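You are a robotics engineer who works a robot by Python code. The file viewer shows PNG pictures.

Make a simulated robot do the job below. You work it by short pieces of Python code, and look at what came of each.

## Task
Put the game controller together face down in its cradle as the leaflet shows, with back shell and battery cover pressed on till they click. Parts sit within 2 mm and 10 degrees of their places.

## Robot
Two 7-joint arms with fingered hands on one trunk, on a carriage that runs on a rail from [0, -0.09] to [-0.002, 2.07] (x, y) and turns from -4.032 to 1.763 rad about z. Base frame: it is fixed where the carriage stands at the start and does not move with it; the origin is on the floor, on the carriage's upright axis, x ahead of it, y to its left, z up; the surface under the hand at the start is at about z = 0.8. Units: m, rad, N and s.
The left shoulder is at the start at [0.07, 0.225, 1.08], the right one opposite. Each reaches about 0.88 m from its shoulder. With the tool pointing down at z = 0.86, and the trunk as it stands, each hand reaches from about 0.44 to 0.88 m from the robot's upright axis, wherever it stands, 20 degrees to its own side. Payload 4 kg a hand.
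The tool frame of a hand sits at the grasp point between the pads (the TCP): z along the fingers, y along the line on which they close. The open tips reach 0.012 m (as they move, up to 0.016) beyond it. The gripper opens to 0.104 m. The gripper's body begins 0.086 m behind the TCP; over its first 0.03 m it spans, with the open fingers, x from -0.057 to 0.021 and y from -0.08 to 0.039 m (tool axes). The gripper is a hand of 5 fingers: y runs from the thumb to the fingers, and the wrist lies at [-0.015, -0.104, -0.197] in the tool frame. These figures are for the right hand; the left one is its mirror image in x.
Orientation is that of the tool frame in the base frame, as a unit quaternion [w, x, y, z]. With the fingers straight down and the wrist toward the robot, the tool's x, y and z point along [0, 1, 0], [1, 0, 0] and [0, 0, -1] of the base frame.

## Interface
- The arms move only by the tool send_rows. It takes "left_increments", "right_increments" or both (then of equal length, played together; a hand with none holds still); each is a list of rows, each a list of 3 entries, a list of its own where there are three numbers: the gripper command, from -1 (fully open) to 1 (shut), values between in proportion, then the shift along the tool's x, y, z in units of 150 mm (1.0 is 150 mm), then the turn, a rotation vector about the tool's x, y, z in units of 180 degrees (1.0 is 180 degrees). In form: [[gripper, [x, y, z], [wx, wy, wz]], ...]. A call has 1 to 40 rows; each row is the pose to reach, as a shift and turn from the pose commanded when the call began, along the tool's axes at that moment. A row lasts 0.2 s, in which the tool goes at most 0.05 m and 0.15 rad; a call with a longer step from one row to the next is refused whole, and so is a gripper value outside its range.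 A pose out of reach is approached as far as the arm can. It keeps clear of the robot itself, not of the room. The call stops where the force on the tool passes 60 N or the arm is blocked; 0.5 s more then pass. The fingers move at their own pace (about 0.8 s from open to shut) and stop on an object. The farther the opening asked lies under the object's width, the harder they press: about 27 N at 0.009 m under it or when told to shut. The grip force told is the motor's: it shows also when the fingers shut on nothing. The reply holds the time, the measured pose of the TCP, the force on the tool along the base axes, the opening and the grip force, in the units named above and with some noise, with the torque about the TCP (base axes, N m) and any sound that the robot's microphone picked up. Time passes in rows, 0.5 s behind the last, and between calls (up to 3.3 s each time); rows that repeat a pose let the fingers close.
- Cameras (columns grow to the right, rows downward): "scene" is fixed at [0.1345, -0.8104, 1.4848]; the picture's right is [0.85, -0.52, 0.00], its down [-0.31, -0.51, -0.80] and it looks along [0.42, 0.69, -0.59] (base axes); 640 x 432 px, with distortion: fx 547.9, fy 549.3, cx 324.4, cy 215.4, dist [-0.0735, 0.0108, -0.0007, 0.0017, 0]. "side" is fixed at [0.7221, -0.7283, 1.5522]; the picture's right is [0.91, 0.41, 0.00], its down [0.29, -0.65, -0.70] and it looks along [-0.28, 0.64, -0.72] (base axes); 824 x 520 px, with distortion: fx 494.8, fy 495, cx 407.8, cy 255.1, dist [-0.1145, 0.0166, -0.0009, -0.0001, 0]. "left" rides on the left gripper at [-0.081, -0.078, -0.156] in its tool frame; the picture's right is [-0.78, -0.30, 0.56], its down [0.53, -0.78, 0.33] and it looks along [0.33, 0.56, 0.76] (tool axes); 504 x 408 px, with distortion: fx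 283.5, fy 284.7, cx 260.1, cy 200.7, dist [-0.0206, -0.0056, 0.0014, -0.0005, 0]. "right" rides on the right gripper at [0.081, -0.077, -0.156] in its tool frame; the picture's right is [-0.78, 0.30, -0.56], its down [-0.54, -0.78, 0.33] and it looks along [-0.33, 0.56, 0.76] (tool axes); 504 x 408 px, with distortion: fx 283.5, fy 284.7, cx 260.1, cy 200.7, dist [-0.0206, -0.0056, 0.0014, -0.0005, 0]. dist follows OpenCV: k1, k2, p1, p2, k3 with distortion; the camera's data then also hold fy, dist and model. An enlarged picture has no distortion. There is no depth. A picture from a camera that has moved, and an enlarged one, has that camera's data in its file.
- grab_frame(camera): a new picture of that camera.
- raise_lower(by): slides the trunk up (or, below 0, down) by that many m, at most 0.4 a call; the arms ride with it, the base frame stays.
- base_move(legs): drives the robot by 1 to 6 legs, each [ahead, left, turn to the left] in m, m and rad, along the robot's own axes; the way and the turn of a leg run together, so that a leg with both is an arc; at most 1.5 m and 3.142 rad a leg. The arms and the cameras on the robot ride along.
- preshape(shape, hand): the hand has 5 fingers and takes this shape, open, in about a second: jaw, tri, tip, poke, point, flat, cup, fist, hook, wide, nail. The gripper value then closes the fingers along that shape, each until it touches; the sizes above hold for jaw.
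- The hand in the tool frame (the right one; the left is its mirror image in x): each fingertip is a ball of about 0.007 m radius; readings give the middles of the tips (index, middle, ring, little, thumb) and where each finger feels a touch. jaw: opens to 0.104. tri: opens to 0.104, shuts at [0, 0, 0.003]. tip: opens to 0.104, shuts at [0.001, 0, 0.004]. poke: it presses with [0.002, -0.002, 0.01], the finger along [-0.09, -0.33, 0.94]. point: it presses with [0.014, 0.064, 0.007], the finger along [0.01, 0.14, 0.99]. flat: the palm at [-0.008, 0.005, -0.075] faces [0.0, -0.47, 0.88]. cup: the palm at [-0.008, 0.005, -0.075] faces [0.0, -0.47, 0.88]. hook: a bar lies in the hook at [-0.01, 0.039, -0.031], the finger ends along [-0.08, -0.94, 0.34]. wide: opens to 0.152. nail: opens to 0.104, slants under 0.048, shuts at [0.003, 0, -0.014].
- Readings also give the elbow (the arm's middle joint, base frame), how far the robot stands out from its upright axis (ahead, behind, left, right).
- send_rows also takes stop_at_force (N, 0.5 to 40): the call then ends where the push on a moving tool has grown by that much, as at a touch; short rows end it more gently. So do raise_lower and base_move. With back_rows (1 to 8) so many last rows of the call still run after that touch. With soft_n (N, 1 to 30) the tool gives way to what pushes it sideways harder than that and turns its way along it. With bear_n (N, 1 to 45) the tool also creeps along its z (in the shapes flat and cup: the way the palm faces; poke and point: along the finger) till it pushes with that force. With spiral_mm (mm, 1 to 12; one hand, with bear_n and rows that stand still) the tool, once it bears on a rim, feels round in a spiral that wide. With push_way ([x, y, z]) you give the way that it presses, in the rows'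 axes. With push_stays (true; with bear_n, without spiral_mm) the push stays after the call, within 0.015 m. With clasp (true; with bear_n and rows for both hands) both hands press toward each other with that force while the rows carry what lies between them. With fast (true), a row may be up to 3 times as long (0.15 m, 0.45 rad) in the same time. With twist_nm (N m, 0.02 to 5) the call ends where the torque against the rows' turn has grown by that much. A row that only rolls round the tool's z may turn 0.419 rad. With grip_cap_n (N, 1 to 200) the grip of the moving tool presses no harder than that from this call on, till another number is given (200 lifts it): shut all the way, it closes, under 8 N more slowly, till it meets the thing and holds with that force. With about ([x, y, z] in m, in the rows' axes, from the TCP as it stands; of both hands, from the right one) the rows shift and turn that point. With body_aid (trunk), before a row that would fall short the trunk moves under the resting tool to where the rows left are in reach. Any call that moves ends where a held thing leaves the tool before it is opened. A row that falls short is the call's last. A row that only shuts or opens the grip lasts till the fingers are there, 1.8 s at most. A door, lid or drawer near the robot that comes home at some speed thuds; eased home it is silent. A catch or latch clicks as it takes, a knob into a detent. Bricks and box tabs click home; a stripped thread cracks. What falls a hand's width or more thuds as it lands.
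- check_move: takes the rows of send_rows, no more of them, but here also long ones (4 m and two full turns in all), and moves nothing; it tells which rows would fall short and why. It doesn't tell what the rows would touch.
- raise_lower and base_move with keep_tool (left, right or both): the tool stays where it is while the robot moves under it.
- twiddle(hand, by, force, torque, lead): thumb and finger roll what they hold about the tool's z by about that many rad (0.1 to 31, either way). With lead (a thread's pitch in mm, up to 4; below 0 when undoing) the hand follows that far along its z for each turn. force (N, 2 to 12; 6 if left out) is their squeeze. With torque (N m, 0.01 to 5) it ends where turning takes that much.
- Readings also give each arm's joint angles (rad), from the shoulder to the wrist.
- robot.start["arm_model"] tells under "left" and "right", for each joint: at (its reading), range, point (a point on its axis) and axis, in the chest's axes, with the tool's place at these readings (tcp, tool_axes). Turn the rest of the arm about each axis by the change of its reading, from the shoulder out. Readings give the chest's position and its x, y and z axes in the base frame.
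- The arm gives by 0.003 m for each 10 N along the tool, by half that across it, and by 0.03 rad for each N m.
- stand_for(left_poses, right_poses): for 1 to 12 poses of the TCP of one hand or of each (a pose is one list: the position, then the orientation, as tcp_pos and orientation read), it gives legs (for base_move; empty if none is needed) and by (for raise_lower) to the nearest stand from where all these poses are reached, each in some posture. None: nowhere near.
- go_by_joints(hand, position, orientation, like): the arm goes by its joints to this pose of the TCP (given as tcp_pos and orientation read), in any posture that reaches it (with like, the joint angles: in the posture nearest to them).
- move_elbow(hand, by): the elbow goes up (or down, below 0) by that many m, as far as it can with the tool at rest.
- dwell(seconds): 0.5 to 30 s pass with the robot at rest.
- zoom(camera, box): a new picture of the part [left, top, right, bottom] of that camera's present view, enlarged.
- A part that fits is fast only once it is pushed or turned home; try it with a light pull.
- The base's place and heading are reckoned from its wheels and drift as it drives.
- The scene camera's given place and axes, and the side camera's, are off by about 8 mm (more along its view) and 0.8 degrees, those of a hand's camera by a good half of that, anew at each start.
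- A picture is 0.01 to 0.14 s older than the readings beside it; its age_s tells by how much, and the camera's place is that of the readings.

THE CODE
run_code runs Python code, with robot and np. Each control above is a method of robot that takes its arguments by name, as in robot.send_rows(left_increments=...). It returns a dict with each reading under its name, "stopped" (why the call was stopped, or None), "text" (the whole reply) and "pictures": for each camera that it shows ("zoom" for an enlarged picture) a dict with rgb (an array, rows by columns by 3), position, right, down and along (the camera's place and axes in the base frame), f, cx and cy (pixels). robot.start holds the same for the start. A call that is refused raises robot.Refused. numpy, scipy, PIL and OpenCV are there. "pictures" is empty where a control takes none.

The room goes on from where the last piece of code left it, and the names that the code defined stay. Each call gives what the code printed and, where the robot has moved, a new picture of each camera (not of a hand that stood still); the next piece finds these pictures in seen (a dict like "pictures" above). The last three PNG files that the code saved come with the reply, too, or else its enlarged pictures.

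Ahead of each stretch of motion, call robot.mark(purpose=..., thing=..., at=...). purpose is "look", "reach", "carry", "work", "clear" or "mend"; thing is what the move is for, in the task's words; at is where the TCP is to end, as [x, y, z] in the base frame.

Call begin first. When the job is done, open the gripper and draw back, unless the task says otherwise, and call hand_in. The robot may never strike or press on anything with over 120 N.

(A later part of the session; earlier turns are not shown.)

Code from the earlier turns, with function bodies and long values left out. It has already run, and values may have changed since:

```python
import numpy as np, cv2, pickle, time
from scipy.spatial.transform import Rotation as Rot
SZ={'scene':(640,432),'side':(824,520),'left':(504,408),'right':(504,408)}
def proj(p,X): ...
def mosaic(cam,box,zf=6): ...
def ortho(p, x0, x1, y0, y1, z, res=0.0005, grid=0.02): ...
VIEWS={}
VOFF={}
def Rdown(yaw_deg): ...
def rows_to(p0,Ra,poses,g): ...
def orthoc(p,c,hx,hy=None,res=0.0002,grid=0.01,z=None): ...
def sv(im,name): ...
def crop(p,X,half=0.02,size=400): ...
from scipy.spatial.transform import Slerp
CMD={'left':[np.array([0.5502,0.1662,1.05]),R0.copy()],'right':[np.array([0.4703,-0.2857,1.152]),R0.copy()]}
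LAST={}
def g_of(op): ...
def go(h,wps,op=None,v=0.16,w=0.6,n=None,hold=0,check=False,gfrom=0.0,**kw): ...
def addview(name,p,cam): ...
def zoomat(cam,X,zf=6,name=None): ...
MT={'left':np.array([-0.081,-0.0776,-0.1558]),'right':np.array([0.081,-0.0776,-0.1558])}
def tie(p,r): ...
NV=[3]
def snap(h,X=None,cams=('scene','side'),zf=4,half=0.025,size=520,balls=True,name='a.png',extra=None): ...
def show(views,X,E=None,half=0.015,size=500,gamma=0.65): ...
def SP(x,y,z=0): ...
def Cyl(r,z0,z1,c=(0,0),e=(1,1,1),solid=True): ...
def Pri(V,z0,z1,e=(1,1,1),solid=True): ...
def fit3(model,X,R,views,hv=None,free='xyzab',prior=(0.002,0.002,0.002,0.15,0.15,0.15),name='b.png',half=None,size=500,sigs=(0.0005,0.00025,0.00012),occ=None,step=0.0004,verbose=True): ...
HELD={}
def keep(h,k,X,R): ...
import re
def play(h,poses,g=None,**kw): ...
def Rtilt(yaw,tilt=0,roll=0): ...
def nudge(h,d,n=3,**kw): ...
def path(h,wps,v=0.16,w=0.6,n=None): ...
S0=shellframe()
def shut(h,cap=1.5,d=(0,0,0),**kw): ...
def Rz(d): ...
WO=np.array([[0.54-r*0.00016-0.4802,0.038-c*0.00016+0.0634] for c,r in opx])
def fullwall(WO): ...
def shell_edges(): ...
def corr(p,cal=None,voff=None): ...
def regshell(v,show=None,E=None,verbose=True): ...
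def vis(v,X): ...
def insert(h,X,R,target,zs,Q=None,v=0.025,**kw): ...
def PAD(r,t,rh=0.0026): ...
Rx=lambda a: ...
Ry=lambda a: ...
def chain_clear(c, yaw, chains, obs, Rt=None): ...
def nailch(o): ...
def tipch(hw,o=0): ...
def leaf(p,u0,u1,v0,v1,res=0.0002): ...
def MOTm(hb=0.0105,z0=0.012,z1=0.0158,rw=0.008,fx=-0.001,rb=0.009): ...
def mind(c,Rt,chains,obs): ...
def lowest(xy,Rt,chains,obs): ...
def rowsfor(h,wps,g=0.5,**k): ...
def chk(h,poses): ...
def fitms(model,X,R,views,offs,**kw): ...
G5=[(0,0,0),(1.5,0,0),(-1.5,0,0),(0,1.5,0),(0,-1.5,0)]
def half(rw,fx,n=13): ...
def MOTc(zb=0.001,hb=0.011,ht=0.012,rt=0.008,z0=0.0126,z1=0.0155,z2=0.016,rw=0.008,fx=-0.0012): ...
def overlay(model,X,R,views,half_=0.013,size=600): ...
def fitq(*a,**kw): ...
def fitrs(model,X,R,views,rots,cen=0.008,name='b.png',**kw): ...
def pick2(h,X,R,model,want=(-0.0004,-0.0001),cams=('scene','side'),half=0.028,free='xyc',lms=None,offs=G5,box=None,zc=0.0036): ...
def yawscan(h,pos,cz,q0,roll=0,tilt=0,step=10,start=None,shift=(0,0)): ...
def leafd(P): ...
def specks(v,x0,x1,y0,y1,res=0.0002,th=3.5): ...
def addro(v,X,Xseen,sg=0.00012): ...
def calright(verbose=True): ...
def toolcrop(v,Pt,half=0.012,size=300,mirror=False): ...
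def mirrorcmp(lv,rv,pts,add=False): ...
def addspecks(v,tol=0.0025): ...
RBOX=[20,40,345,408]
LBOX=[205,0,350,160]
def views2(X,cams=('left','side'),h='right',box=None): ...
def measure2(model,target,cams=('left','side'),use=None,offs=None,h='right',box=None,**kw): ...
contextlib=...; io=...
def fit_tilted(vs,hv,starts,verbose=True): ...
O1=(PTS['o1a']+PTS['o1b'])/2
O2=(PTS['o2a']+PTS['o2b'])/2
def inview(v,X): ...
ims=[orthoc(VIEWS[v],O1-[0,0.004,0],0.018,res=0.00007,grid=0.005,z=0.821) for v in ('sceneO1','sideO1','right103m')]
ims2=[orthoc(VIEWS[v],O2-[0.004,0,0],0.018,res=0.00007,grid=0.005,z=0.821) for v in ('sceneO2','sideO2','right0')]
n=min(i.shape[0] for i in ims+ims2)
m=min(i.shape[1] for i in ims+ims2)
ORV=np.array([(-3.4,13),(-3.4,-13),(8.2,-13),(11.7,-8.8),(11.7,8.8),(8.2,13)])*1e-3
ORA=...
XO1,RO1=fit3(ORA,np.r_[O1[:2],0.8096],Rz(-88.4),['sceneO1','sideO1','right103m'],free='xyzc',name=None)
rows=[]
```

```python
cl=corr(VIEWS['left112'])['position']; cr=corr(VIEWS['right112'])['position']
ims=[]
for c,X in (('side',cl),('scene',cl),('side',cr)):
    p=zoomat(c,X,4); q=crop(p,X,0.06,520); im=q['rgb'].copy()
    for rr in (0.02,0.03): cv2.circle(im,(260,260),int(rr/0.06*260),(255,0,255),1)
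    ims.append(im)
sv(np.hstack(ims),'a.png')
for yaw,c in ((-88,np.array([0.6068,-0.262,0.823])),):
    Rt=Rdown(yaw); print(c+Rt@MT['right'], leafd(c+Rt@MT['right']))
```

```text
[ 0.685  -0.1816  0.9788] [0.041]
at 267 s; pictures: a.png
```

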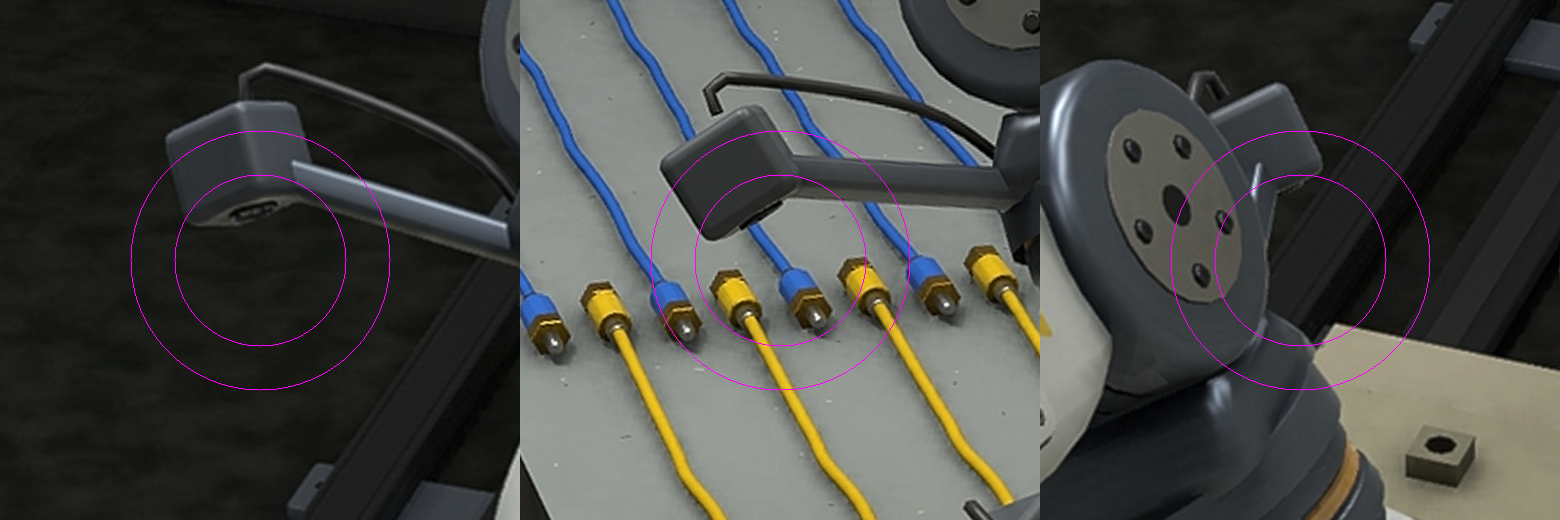

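```python
BS=np.array([0.575,-0.36,0.825])
for c in ('scene','side'):
    base=corr(dict(robot.grab_frame(camera=c)['pictures'][c],cam=c))
    P=np.array([BS+[dx,dy,dz] for dx in(-0.1,0.1) for dy in(-0.08,0.08) for dz in (-0.02,0.02)]); uv=proj(base,P)
    box=[max(0,uv[:,0].min()),max(0,uv[:,1].min()),min(SZ[c][0],uv[:,0].max()),min(SZ[c][1],uv[:,1].max())]
    addview(c+'K',mosaic(c,box,6),c)
sv(show(['sceneK','sideK'],BS,half=0.1,size=800,gamma=0.9),'a.png')
ims=[ortho(corr(VIEWS[v]),0.47,0.69,-0.45,-0.24,0.822,0.0003,0.02) for v in ('sceneK','sideK')]
sv(np.hstack(ims),'b.png')
```

```text
at 273 s; pictures: a.png, b.png
```

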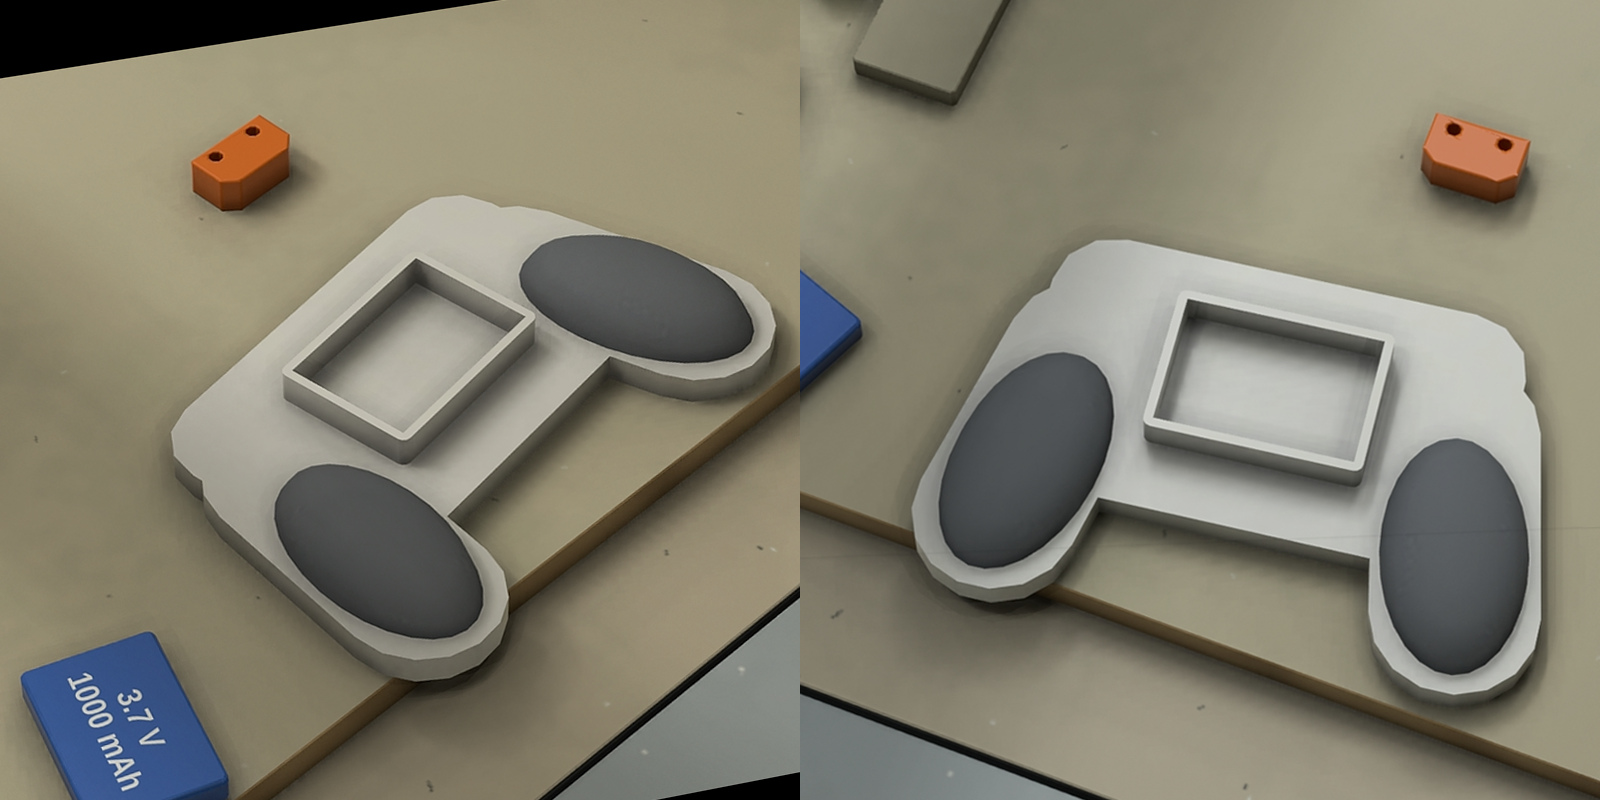

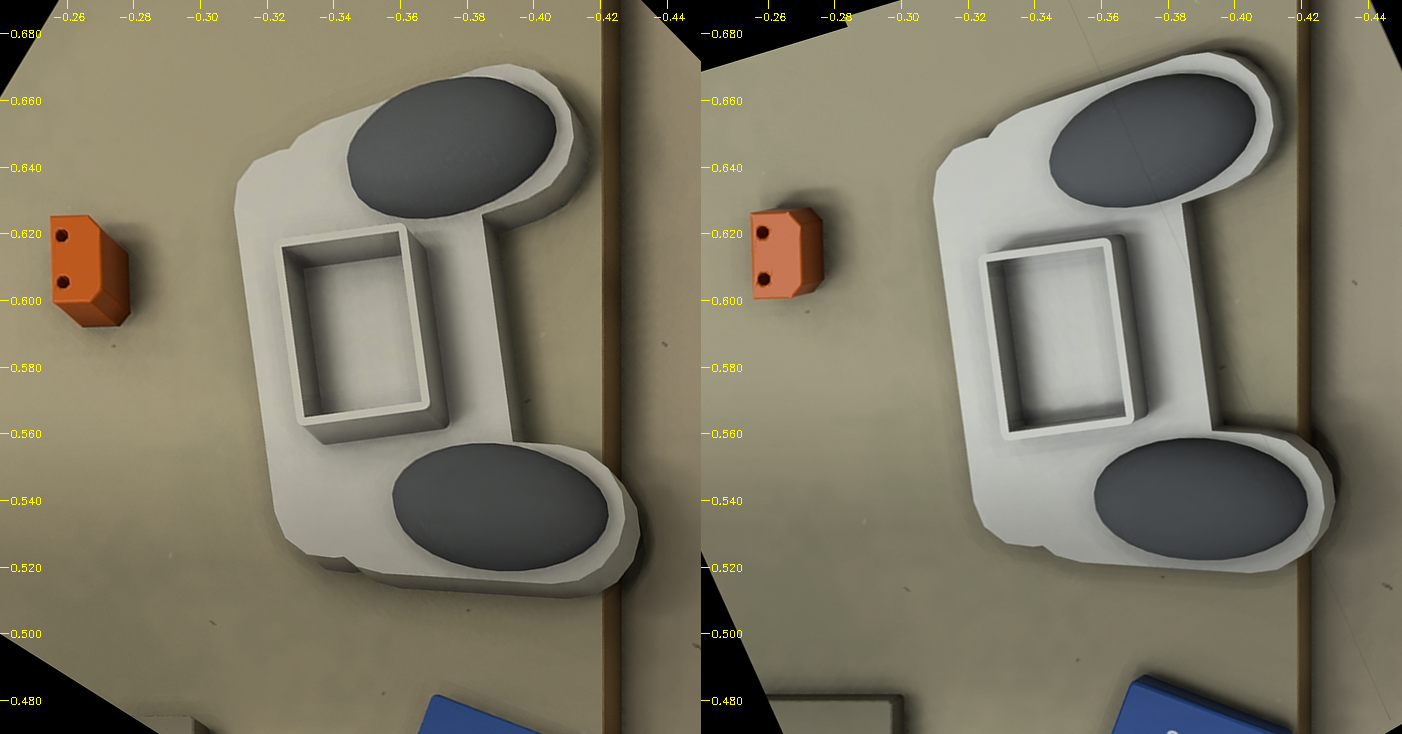

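```python
h='right'
RP=Rtilt(-88,0,8)
pin=XO1+RO1@[0.00415,-0.006,0.0099]
tgt=pin-RP@[0,-0.0003,0.0036]; tgt[2]=0.8096+0.0137
print(tgt)
p,Rc=CMD[h]
sl=Slerp([0,1],Rot.from_matrix([Rc,RP]))
W=[(p+[0,0,0.016],Rc,0.35),([0.503,-0.04,0.880],sl(0.12).as_matrix()),([0.545,-0.19,0.880],sl(0.62).as_matrix()),([0.595,-0.255,0.858],sl(0.96).as_matrix()),(tgt+[0,0,0.016],RP,0.3),(tgt,RP,0.55)]
ps=path(h,W)
HOUS=np.array([0.089,-0.090,-0.174])
print(len(ps),'housing-leaflet min',min(leafd(a+b@HOUS)[0] for a,b in ps),'index',min(leafd(a+b@[0,0.06,0])[0] for a,b in ps))
robot.mark(purpose='reach',thing='first orange shoulder button',at=[float(v) for v in tgt])
gs=list(-1+(g_of(0.027)+1)*np.clip((np.arange(1,len(ps)+2)-2)/(len(ps)*0.45),0,1))
ps=ps+[ps[-1]]
c=robot.check_move(right_increments=rows_to(*CMD[h],ps,gs)); print(c['text'][:200])
if 'every row is in reach' in c['text'] and min(leafd(a+b@HOUS)[0] for a,b in ps)>0.045:
    r=play(h,ps,gs)
    d,Xh,Rh=pick2(h,XO1,RO1,ORA,want=(0.0058,-0.0043),zc=0.0135)
```

```text
[ 0.6069 -0.2622  0.8233]
22 housing-leaflet min 0.05654706085203857 index 0.06849940628789786
every row is in reach
right fingertips at the last pose, as now bent (base frame): [[0.61, -0.32, 0.82], [0.592, -0.258, 0.869], [0.575, -0.256, 0.873], [0.563, -0.255, 0.879], [0.607, -0.206, 0.822]]
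t=277.7 right cmd [ 0.6069 -0.2622  0.8233] yaw -88.0 meas-cmd mm [-0.   0.8 -0.1] rot mrad [-0.4  3.6 -0.9] F [0.1, 0.1, 0.0] open 0.0279 grip 0.0 stopped None 
    tips mm [ 0.1 20.2  4.5] [  0.4 -22.1   2.4] q [0.988, 0.494, -1.335, 1.304, 0.546, -1.758, 2.374] chest z 1.2497
[(2.47, [0.1, 0.4, 0.0]), (2.47, [0.1, 0.4, 0.0]), (2.47, [0.1, 0.4, 0.0]), (2.46, [0.1, 0.4, 0.0]), (2.46, [0.1, 0.4, 0.0])]
fit X [ 0.6134 -0.2572  0.8095] axis [0. 0. 1.] tilt 0.0 yaw -88.1 scores [(423, 2.47)]
view 113 part in tool mm [ 4.77 -4.03 14.33] seen-known [0.12 0.35 0.  ] tcp [ 0.607  -0.2614  0.8231] shift mm [-0.91 -0.3   0.  ]
at 278 s; pictures: scene, right, side, a.png
```

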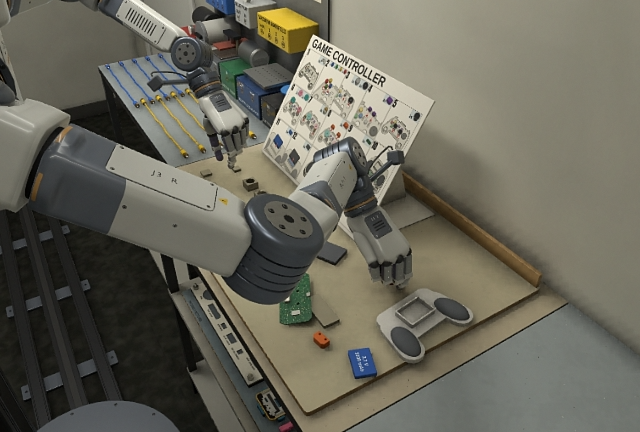

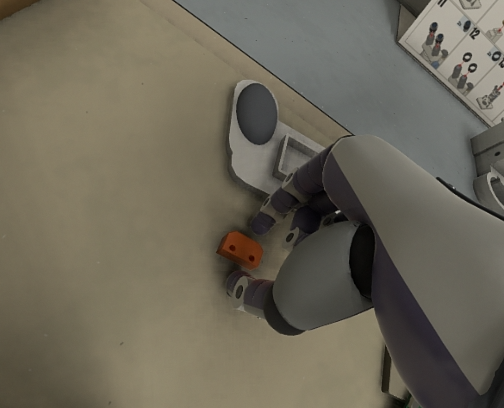

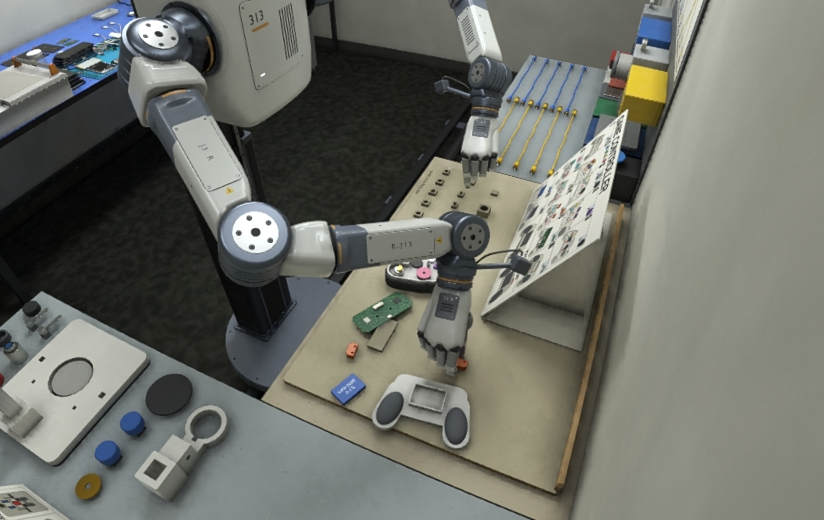

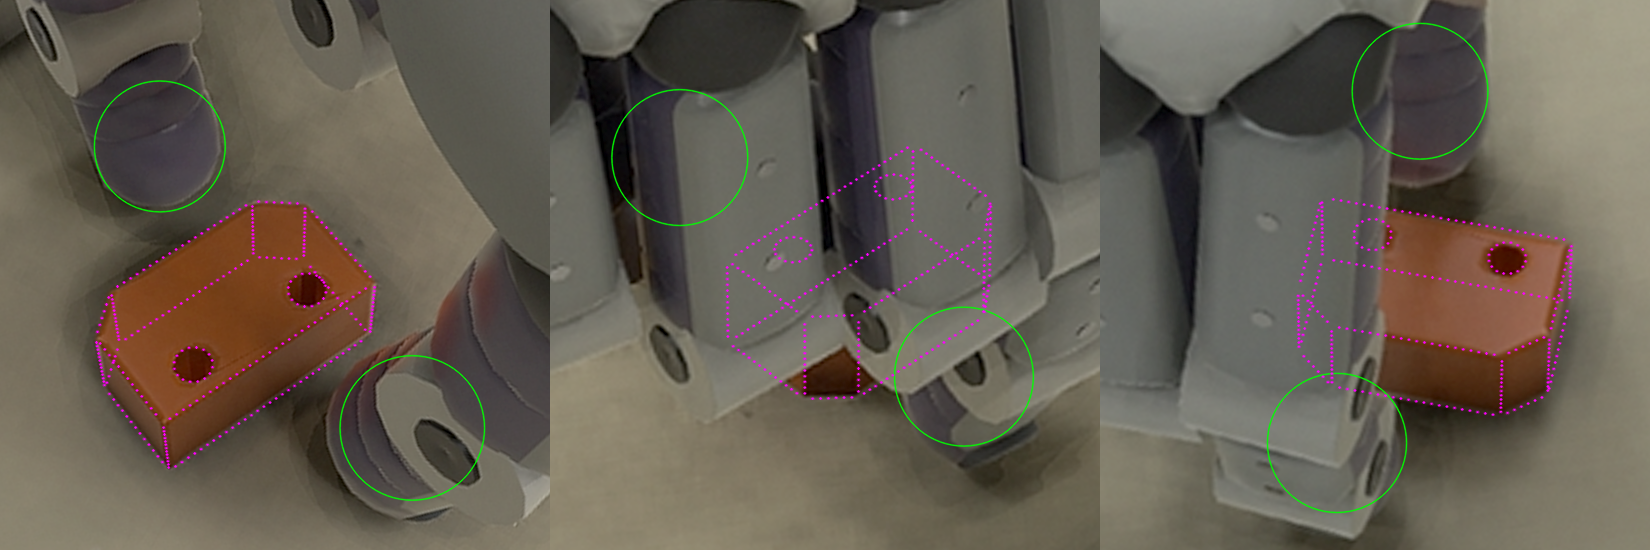

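```python
r=shut(h,2.0,(0,0,-0.0002))
k=snap(h,XO1+[0,-0.004,0.008],cams=('side',))
X,R=fit3(ORA,Xh,Rh,[h+str(k)],hv=h+str(k),free='xyc',size=500); keep(h,k,X,R); print(((X-Xh)*1e3).round(2),(HELD[h][0]*1e3).round(2))
```

```text
t=279.1 right cmd [ 0.6069 -0.2622  0.8231] yaw -88.0 meas-cmd mm [-0.   0.5  0.2] rot mrad [-0.4  3.6 -0.9] F [0.3, -0.3, 0.0] open 0.0119 grip 2.3 stopped None 
    tips mm [ 0.  14.6  4.4] [ -0.7 -14.3   3.6] q [0.988, 0.494, -1.335, 1.306, 0.546, -1.758, 2.374] chest z 1.2497
    >> right_touch: [[-0.0006, 0.0081, 0.0041], -, -, -, [0.0, -0.0065, 0.0027]]
snap 114 tcp [ 0.6069 -0.2616  0.8233]
fit X [ 0.6131 -0.2579  0.8095] axis [0. 0. 1.] tilt 0.0 yaw -86.0 scores [(328, 2.48)]
[-0.29 -0.74  0.  ] [ 4.45 -3.45 14.41]
at 279 s; pictures: scene, right, side, a.png, b.png
```

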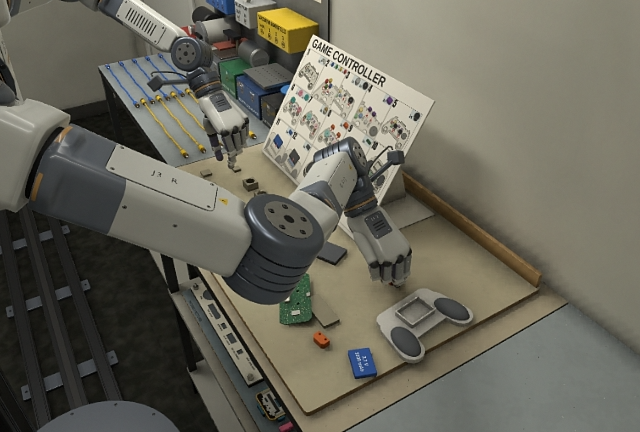

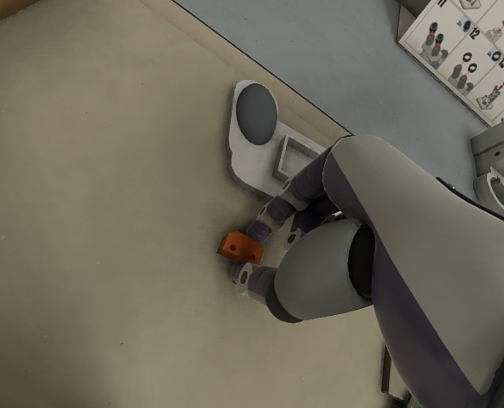

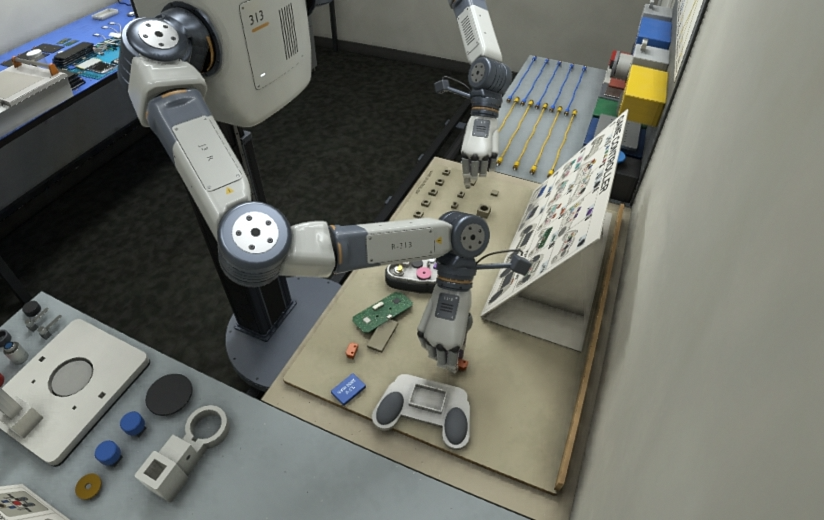

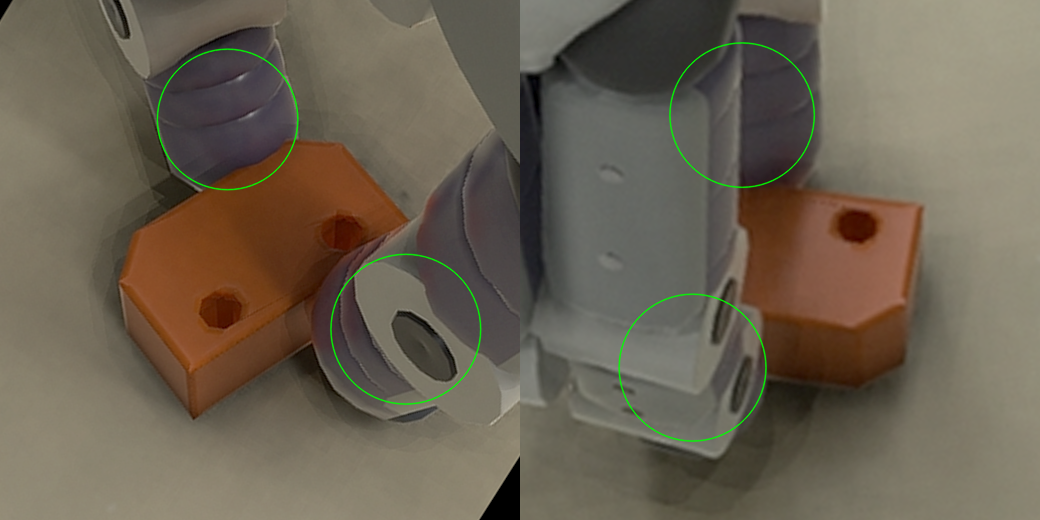

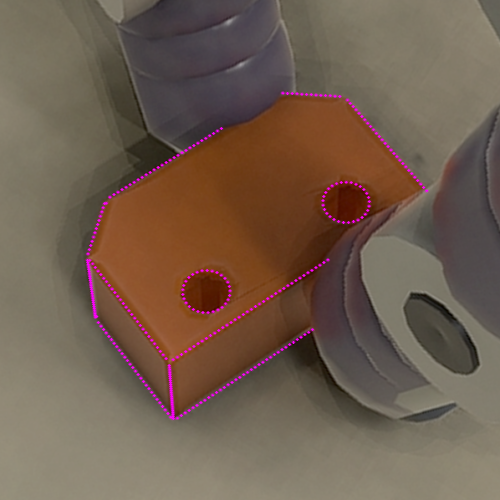

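```python
GO1=SP(28.6,32,0); GO2=SP(28.6,-32,0)
def tool_for(h,Xt,Rp):
    Rt=Rp@HELD[h][1].T; return np.array(Xt)-Rt@HELD[h][0],Rt
pt,Rn=tool_for(h,GO1+[0,0,0.0148],Ry(7))
p,Rc=CMD[h]; sl=Slerp([0,1],Rot.from_matrix([Rc,Rn]))
W=[(p+[0,0,0.014],Rc,0.4),([0.592,-0.25,0.862],sl(0.08).as_matrix()),([0.548,-0.18,0.877],sl(0.45).as_matrix()),([0.520,-0.07,0.875],sl(0.92).as_matrix()),(pt+[0,0,0.008],Rn,0.35),(pt,Rn,0.45)]
ps=path(h,W); print(len(ps),pt,min(leafd(a+b@HOUS)[0] for a,b in ps))
robot.mark(purpose='carry',thing='first orange shoulder button onto its pins',at=[float(v) for v in pt-[0,0,0.0085]])
r=go(h,W,hold=1,check=True,grip_cap_n=2.5)
X,R=measure2(ORA,GO1,cams=('left','side'),use=('right','left'),free='xyzabc',box=[110,130,345,408])
print(Rot.from_matrix(R).as_euler('xyz',degrees=True).round(1))
```

```text
20 [ 0.5134 -0.0382  0.8558] 0.05720243261497461
t=283.5 right cmd [ 0.5134 -0.0382  0.8558] yaw -1.9 meas-cmd mm [ 0.7 -1.  -1.5] rot mrad [ 5.3  1.2 -1.7] F [-0.6, -0.3, -0.5] open 0.0131 grip 3.0 stopped None 
    tips mm [ 0.1 12.8  3.3] [  0.2 -12.6   3.1] q [1.07, 0.529, -1.545, 1.831, 0.579, -1.267, 1.517] chest z 1.2486
    >> right_touch: [[0.0001, 0.0076, 0.0039], -, -, -, [0.0001, -0.0068, 0.0033]]
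right115 edges 436 / 458 med err 0.07 x [ 0.06 -0.43  0.83 -0.47  0.25  0.14] tcp [ 0.5135 -0.0385  0.855 ]
left115 edges 663 / 761 med err 0.08 x [ 0.59  0.39  3.25 -0.71 -0.07  0.1 ] tcp [0.4767 0.1581 0.8872]
side115 edges 544 / 692 med err 0.11 x [ 0.17 -0.19 -2.46] 
fit X [ 0.5082 -0.0316  0.8428] axis [0.139 0.001 0.99 ] tilt 8.0 yaw -0.9 scores [(294, 2.89), (332, 2.35)]
view 115 part - target mm [-0.28  0.12 15.07] in tool [ 4.98 -3.98 13.49] tcp-cmd [ 0.11 -0.36 -0.8 ]
[-0.2  8.  -0.9]
at 283 s; pictures: scene, right, side, b.png
```

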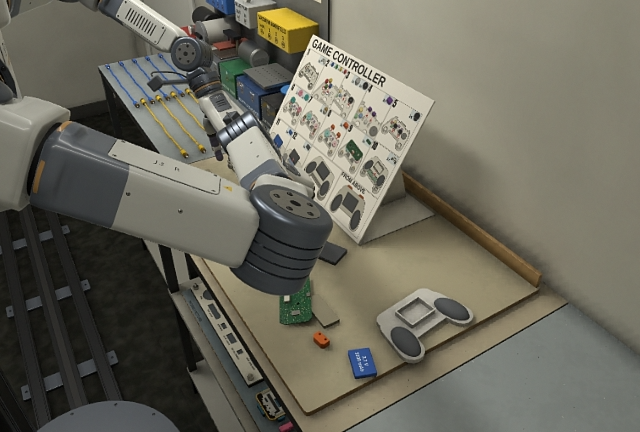

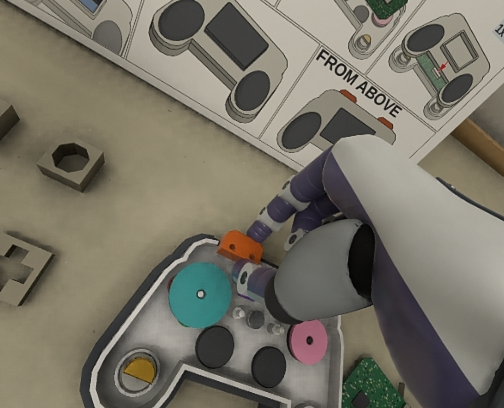

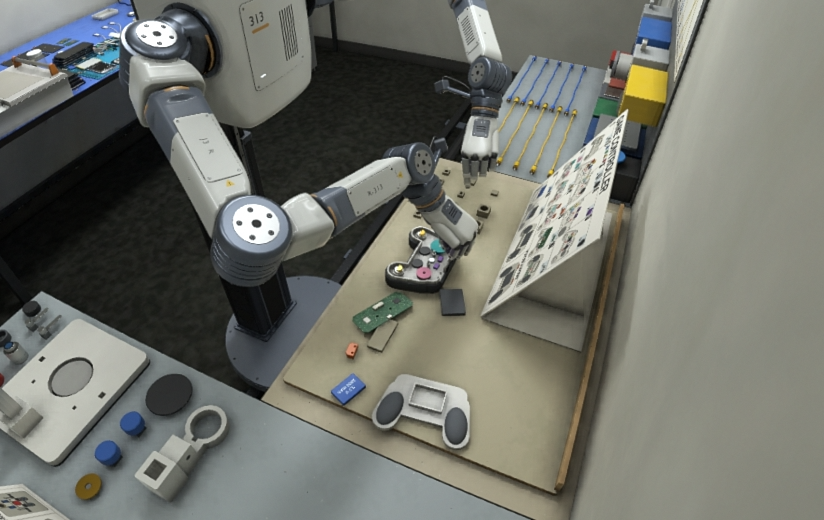

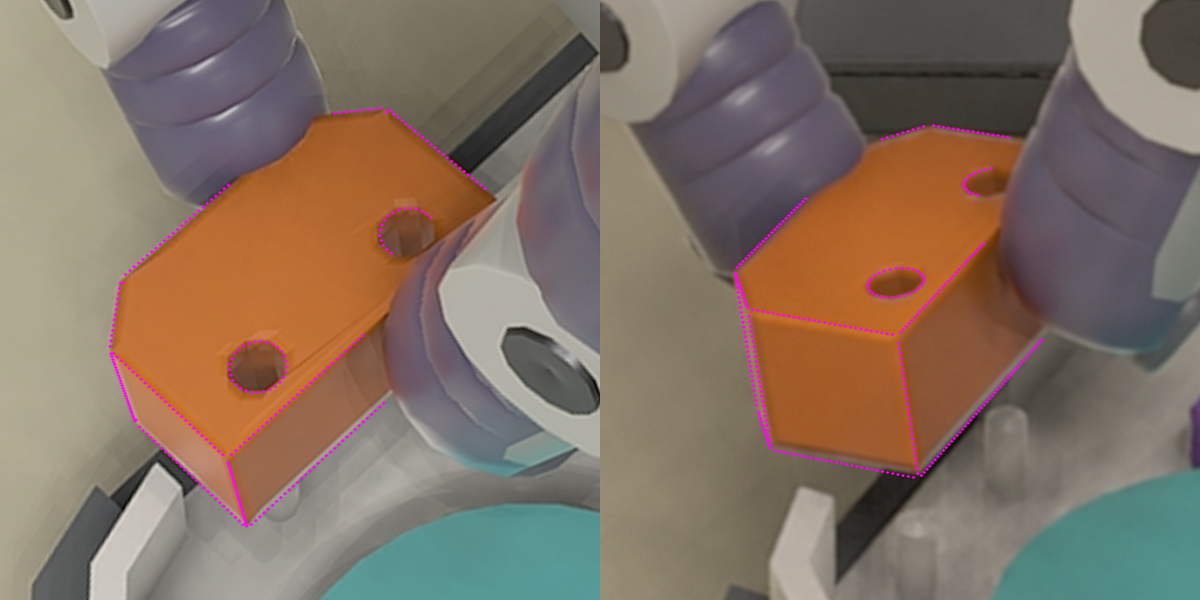

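```python
rows=[]
for v in ['right115','left112','left102m','side112']:
    im=ortho(corr(VIEWS[v]),S0[0]+0.024,S0[0]+0.040,S0[1]+0.012,S0[1]+0.052,S0[2]+0.012,0.00004,0)
    for yy in (18.5,19,45,45.5,46):
        c=int(round((0.052-yy*1e-3)/0.00004)); cv2.line(im,(c,0),(c,60),(255,0,255) if yy in(19,45) else (0,255,0),1); cv2.line(im,(c,340),(c,400),(255,0,255) if yy in(19,45) else (0,255,0),1)
    rows.append(im[:400,:1000])
sv(np.vstack([np.hstack(rows[:2]),np.hstack(rows[2:])]),'a.png')
```

```text
at 283 s; pictures: a.png
```

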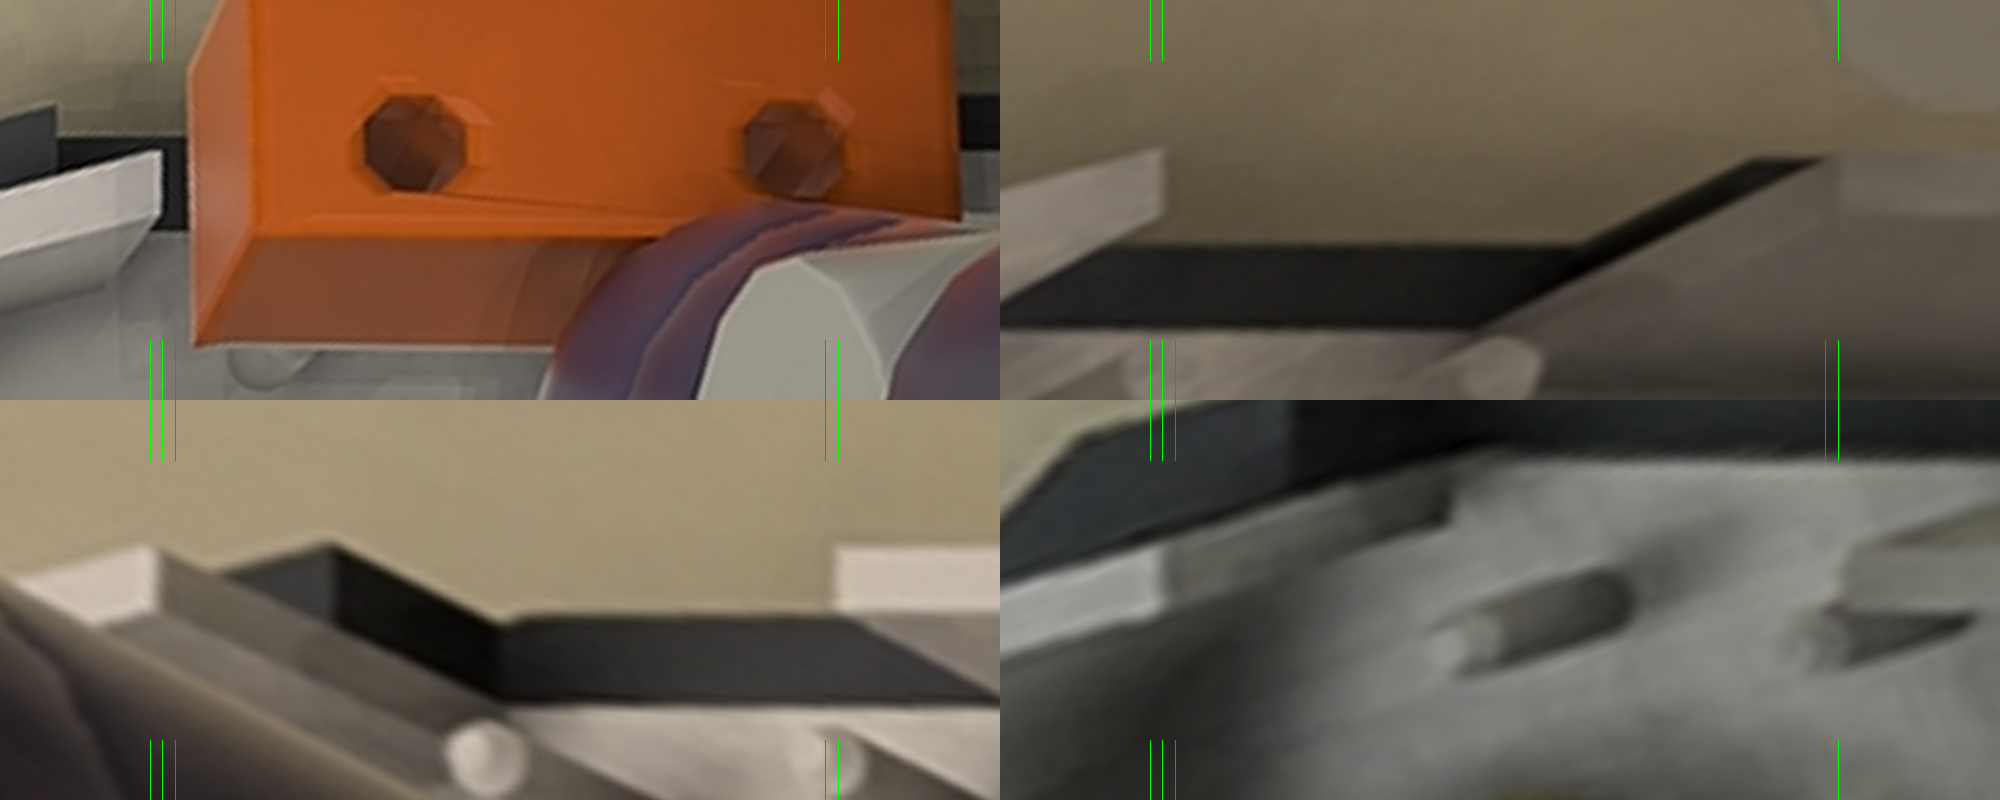

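```python
Q=Ry(7)@R.T
r=insert(h,X,R,GO1,[0.0135,0.0085],Q=Q,v=0.015,stop_at_force=2.5)
X,R=measure2(ORA,GO1,cams=('left',),use=('right','left'),free='xyzabc',box=[110,130,345,408])
print(Rot.from_matrix(R).as_euler('xyz',degrees=True).round(1))
```

```text
t=284.6 right cmd [ 0.5135 -0.0383  0.8493] yaw -1.1 meas-cmd mm [0.8 1.8 0.5] rot mrad [ 1.3 -0.9 -0.4] F [-0.2, 0.2, 0.4] open 0.0131 grip 2.5 stopped None 
    tips mm [ 0.1 12.8  3.3] [  0.2 -12.6   3.1] q [1.072, 0.531, -1.573, 1.829, 0.548, -1.239, 1.527] chest z 1.2484
    >> right_touch: [[0.0002, 0.0088, 0.0042], -, -, -, [0.0007, -0.0071, 0.0032]]
right116 edges 6 / 11 med err 0.19 x [ 0.01  0.   -0.21 -0.31  0.12 -0.07] tcp [ 0.514  -0.0368  0.8497]
left116 edges 672 / 761 med err 0.08 x [ 0.76  0.51  3.45 -0.7   0.06  0.01] tcp [0.4767 0.1582 0.8871]
fit X [ 0.5093 -0.0305  0.8362] axis [0.122 0.035 0.992] tilt 7.3 yaw -0.9 scores [(295, 2.96), (333, 1.02)]
view 116 part - target mm [0.77 1.22 8.46] in tool [ 4.27 -3.5  14.55] tcp-cmd [0.52 1.51 0.4 ]
[-2.1  7.  -0.9]
at 285 s; pictures: scene, right, side, b.png
```

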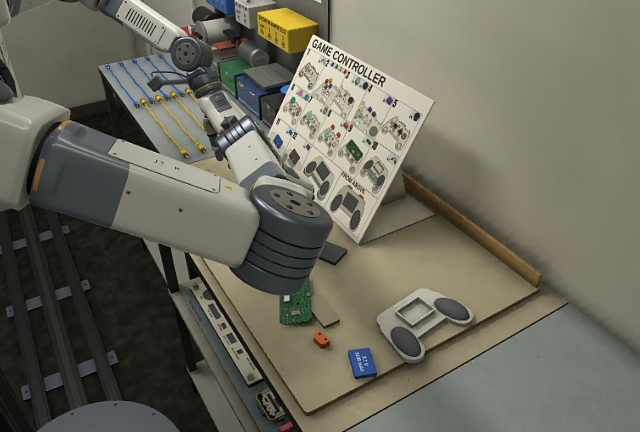

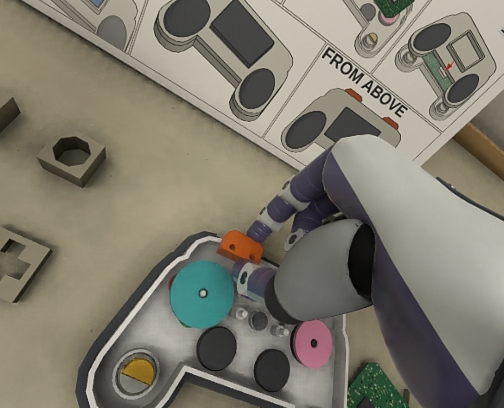

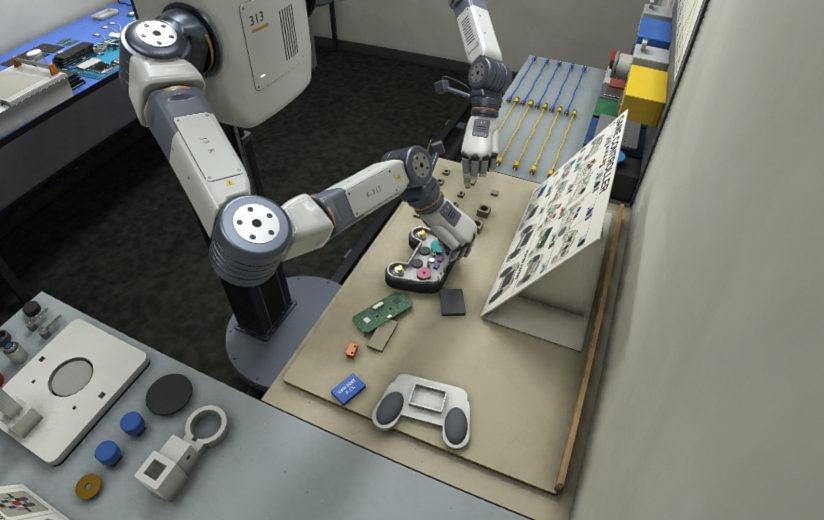

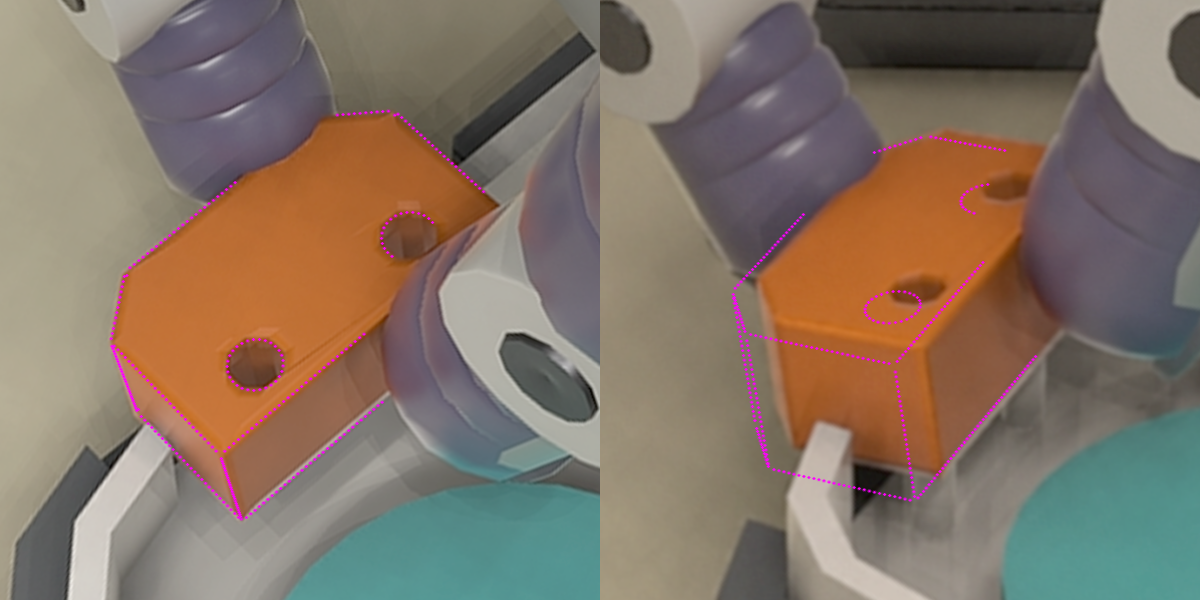

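```python
_regshell=regshell
def regms(v,E=None,starts=None):
    out=[]; x0=VOFF.get(v,np.zeros(6)).copy()
    for o in starts or [(0,0,0),(1,0,0),(-1,0,0),(0,1,0),(0,-1,0),(1,1,0),(-1,-1,0),(1,-1,0),(-1,1,0),(0,2,0),(0,-2,0),(2,0,0),(-2,0,0)]:
        VOFF[v]=x0+np.r_[0,0,0,np.array(o)*1e-3]; f=io.StringIO()
        try:
            with contextlib.redirect_stdout(f): _regshell(v,E=E)
        except Exception as e: continue
        m=re.search(r'edges (\d+) / (\d+)',f.getvalue()); out.append((int(m.group(1)),VOFF[v].copy(),f.getvalue()))
        if out[-1][0]>250 and out[-1][0]>0.8*int(m.group(2)): break
    out.sort(key=lambda a:-a[0]); VOFF[v]=out[0][1]; print(out[0][2].strip())
def views2(X,cams=('left','side'),h='right',box=None,E=None):
    r=LAST['r']; k=NV[0]; NV[0]+=1; hv=h+str(k)
    p=addview(hv,mosaic(h,box or RBOX,4),h); tie(p,r); regms(hv,E)
    for c in cams:
        v=c+str(k)
        if c=='left':
            q=addview(v,mosaic('left',LBOX,6),'left'); tie(q,r); q['tcp']=VIEWS['leftP']['tcp']; VOFF[v]=VOFF[LREF[0]].copy()
        else: zoomat(c,(X+SP(-18,0,12))/2,6,v)
        try: regshell(v,E=E)
        except Exception as e: print(v,'no registration',e)
    return k,hv,[hv]+[c+str(k) for c in cams]
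LREF=['left116']
VOFF['right116']=np.zeros(6); regms('right116')
vs=['right116','left116']
X,R=fitms(ORA,GO1+[0,0,0.0088],Ry(7),vs,G5,hv='right116',free='xyzabc',size=600); keep(h,116,X,R)
print(((X-GO1)*1e3).round(2),Rot.from_matrix(R).as_euler('xyz',degrees=True).round(1),(HELD[h][0]*1e3).round(2))
```

```text
right116 edges 348 / 364 med err 0.06 x [-0.16 -0.25  1.61 -1.13 -1.5  -0.51] tcp [ 0.5132 -0.0384  0.8492]
[(2.44, [-0.4, 0.2, 0.5]), (2.43, [-0.4, 0.2, 0.5]), (2.43, [-0.4, 0.2, 0.5]), (2.43, [-0.4, 0.2, 0.5]), (2.43, [-0.4, 0.2, 0.5])]
fit X [ 0.5081 -0.0316  0.837 ] axis [0.118 0.005 0.993] tilt 6.8 yaw 0.2 scores [(296, 2.79), (335, 2.12)]
[-0.4   0.21  9.3 ] [-0.3  6.8  0.2] [ 5.03 -3.98 13.4 ]
at 285 s; pictures: b.png
```

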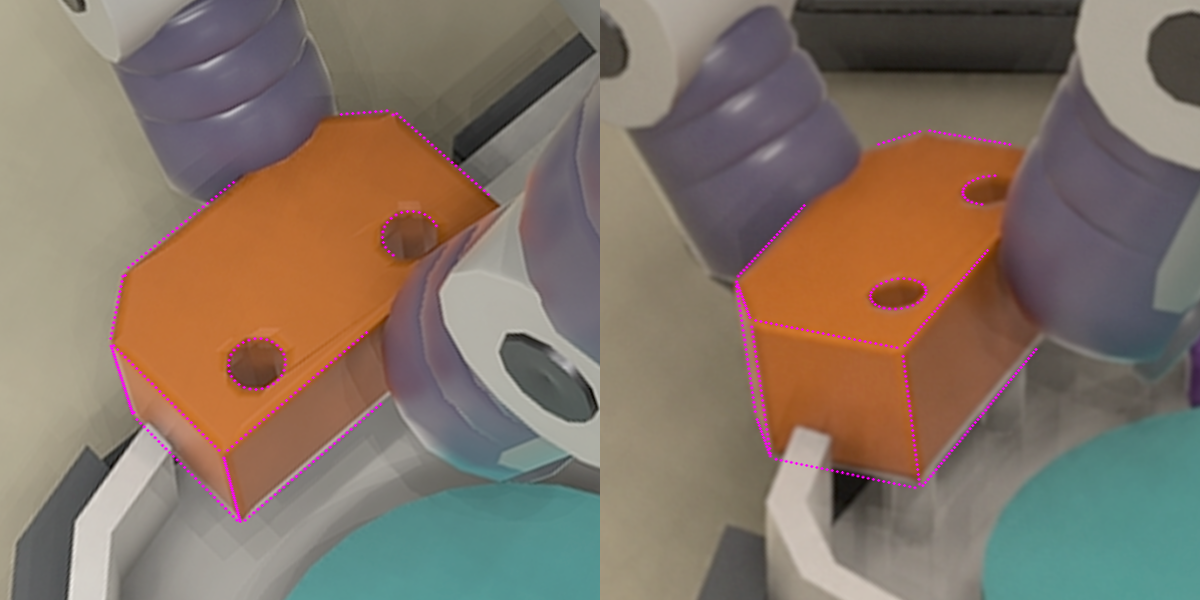

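```python
r=nudge(h,(0.4,-0.2,-3.1),n=4,stop_at_force=2.5)
X,R=measure2(ORA,GO1,cams=('left',),use=('right','left'),free='xyzabc',box=[110,130,345,408],half=0.024)
print(Rot.from_matrix(R).as_euler('xyz',degrees=True).round(1))
```

```text
t=285.6 right cmd [ 0.5139 -0.0385  0.8462] yaw -1.1 meas-cmd mm [ 0.5  0.7 -0.4] rot mrad [ 1.3 -3.7 -0.6] F [-0.8, 1.3, 0.4] open 0.0131 grip 3.1 stopped None 
    tips mm [ 0.1 12.8  3.3] [  0.2 -12.6   3.1] q [1.065, 0.529, -1.574, 1.822, 0.541, -1.234, 1.527] chest z 1.2484
    >> right_touch: [[0.0001, 0.0083, 0.0035], -, -, -, [-0.0003, -0.0064, 0.0029]]
right117 edges 333 / 345 med err 0.06 x [ 0.06 -0.16  2.39 -1.2  -0.62 -0.27] tcp [ 0.5132 -0.0384  0.8455]
left117 edges 664 / 766 med err 0.08 x [ 0.67  0.4   3.32 -0.67 -0.02  0.11] tcp [0.4768 0.1581 0.8872]
fit X [ 0.5082 -0.0316  0.8332] axis [0.119 0.004 0.993] tilt 6.9 yaw 0.3 scores [(294, 2.78), (334, 2.15)]
view 117 part - target mm [-0.32  0.14  5.44] in tool [ 4.98 -3.93 13.53] tcp-cmd [-0.66  0.05 -0.66]
[-0.2  6.8  0.3]
at 286 s; pictures: scene, right, side, b.png
```

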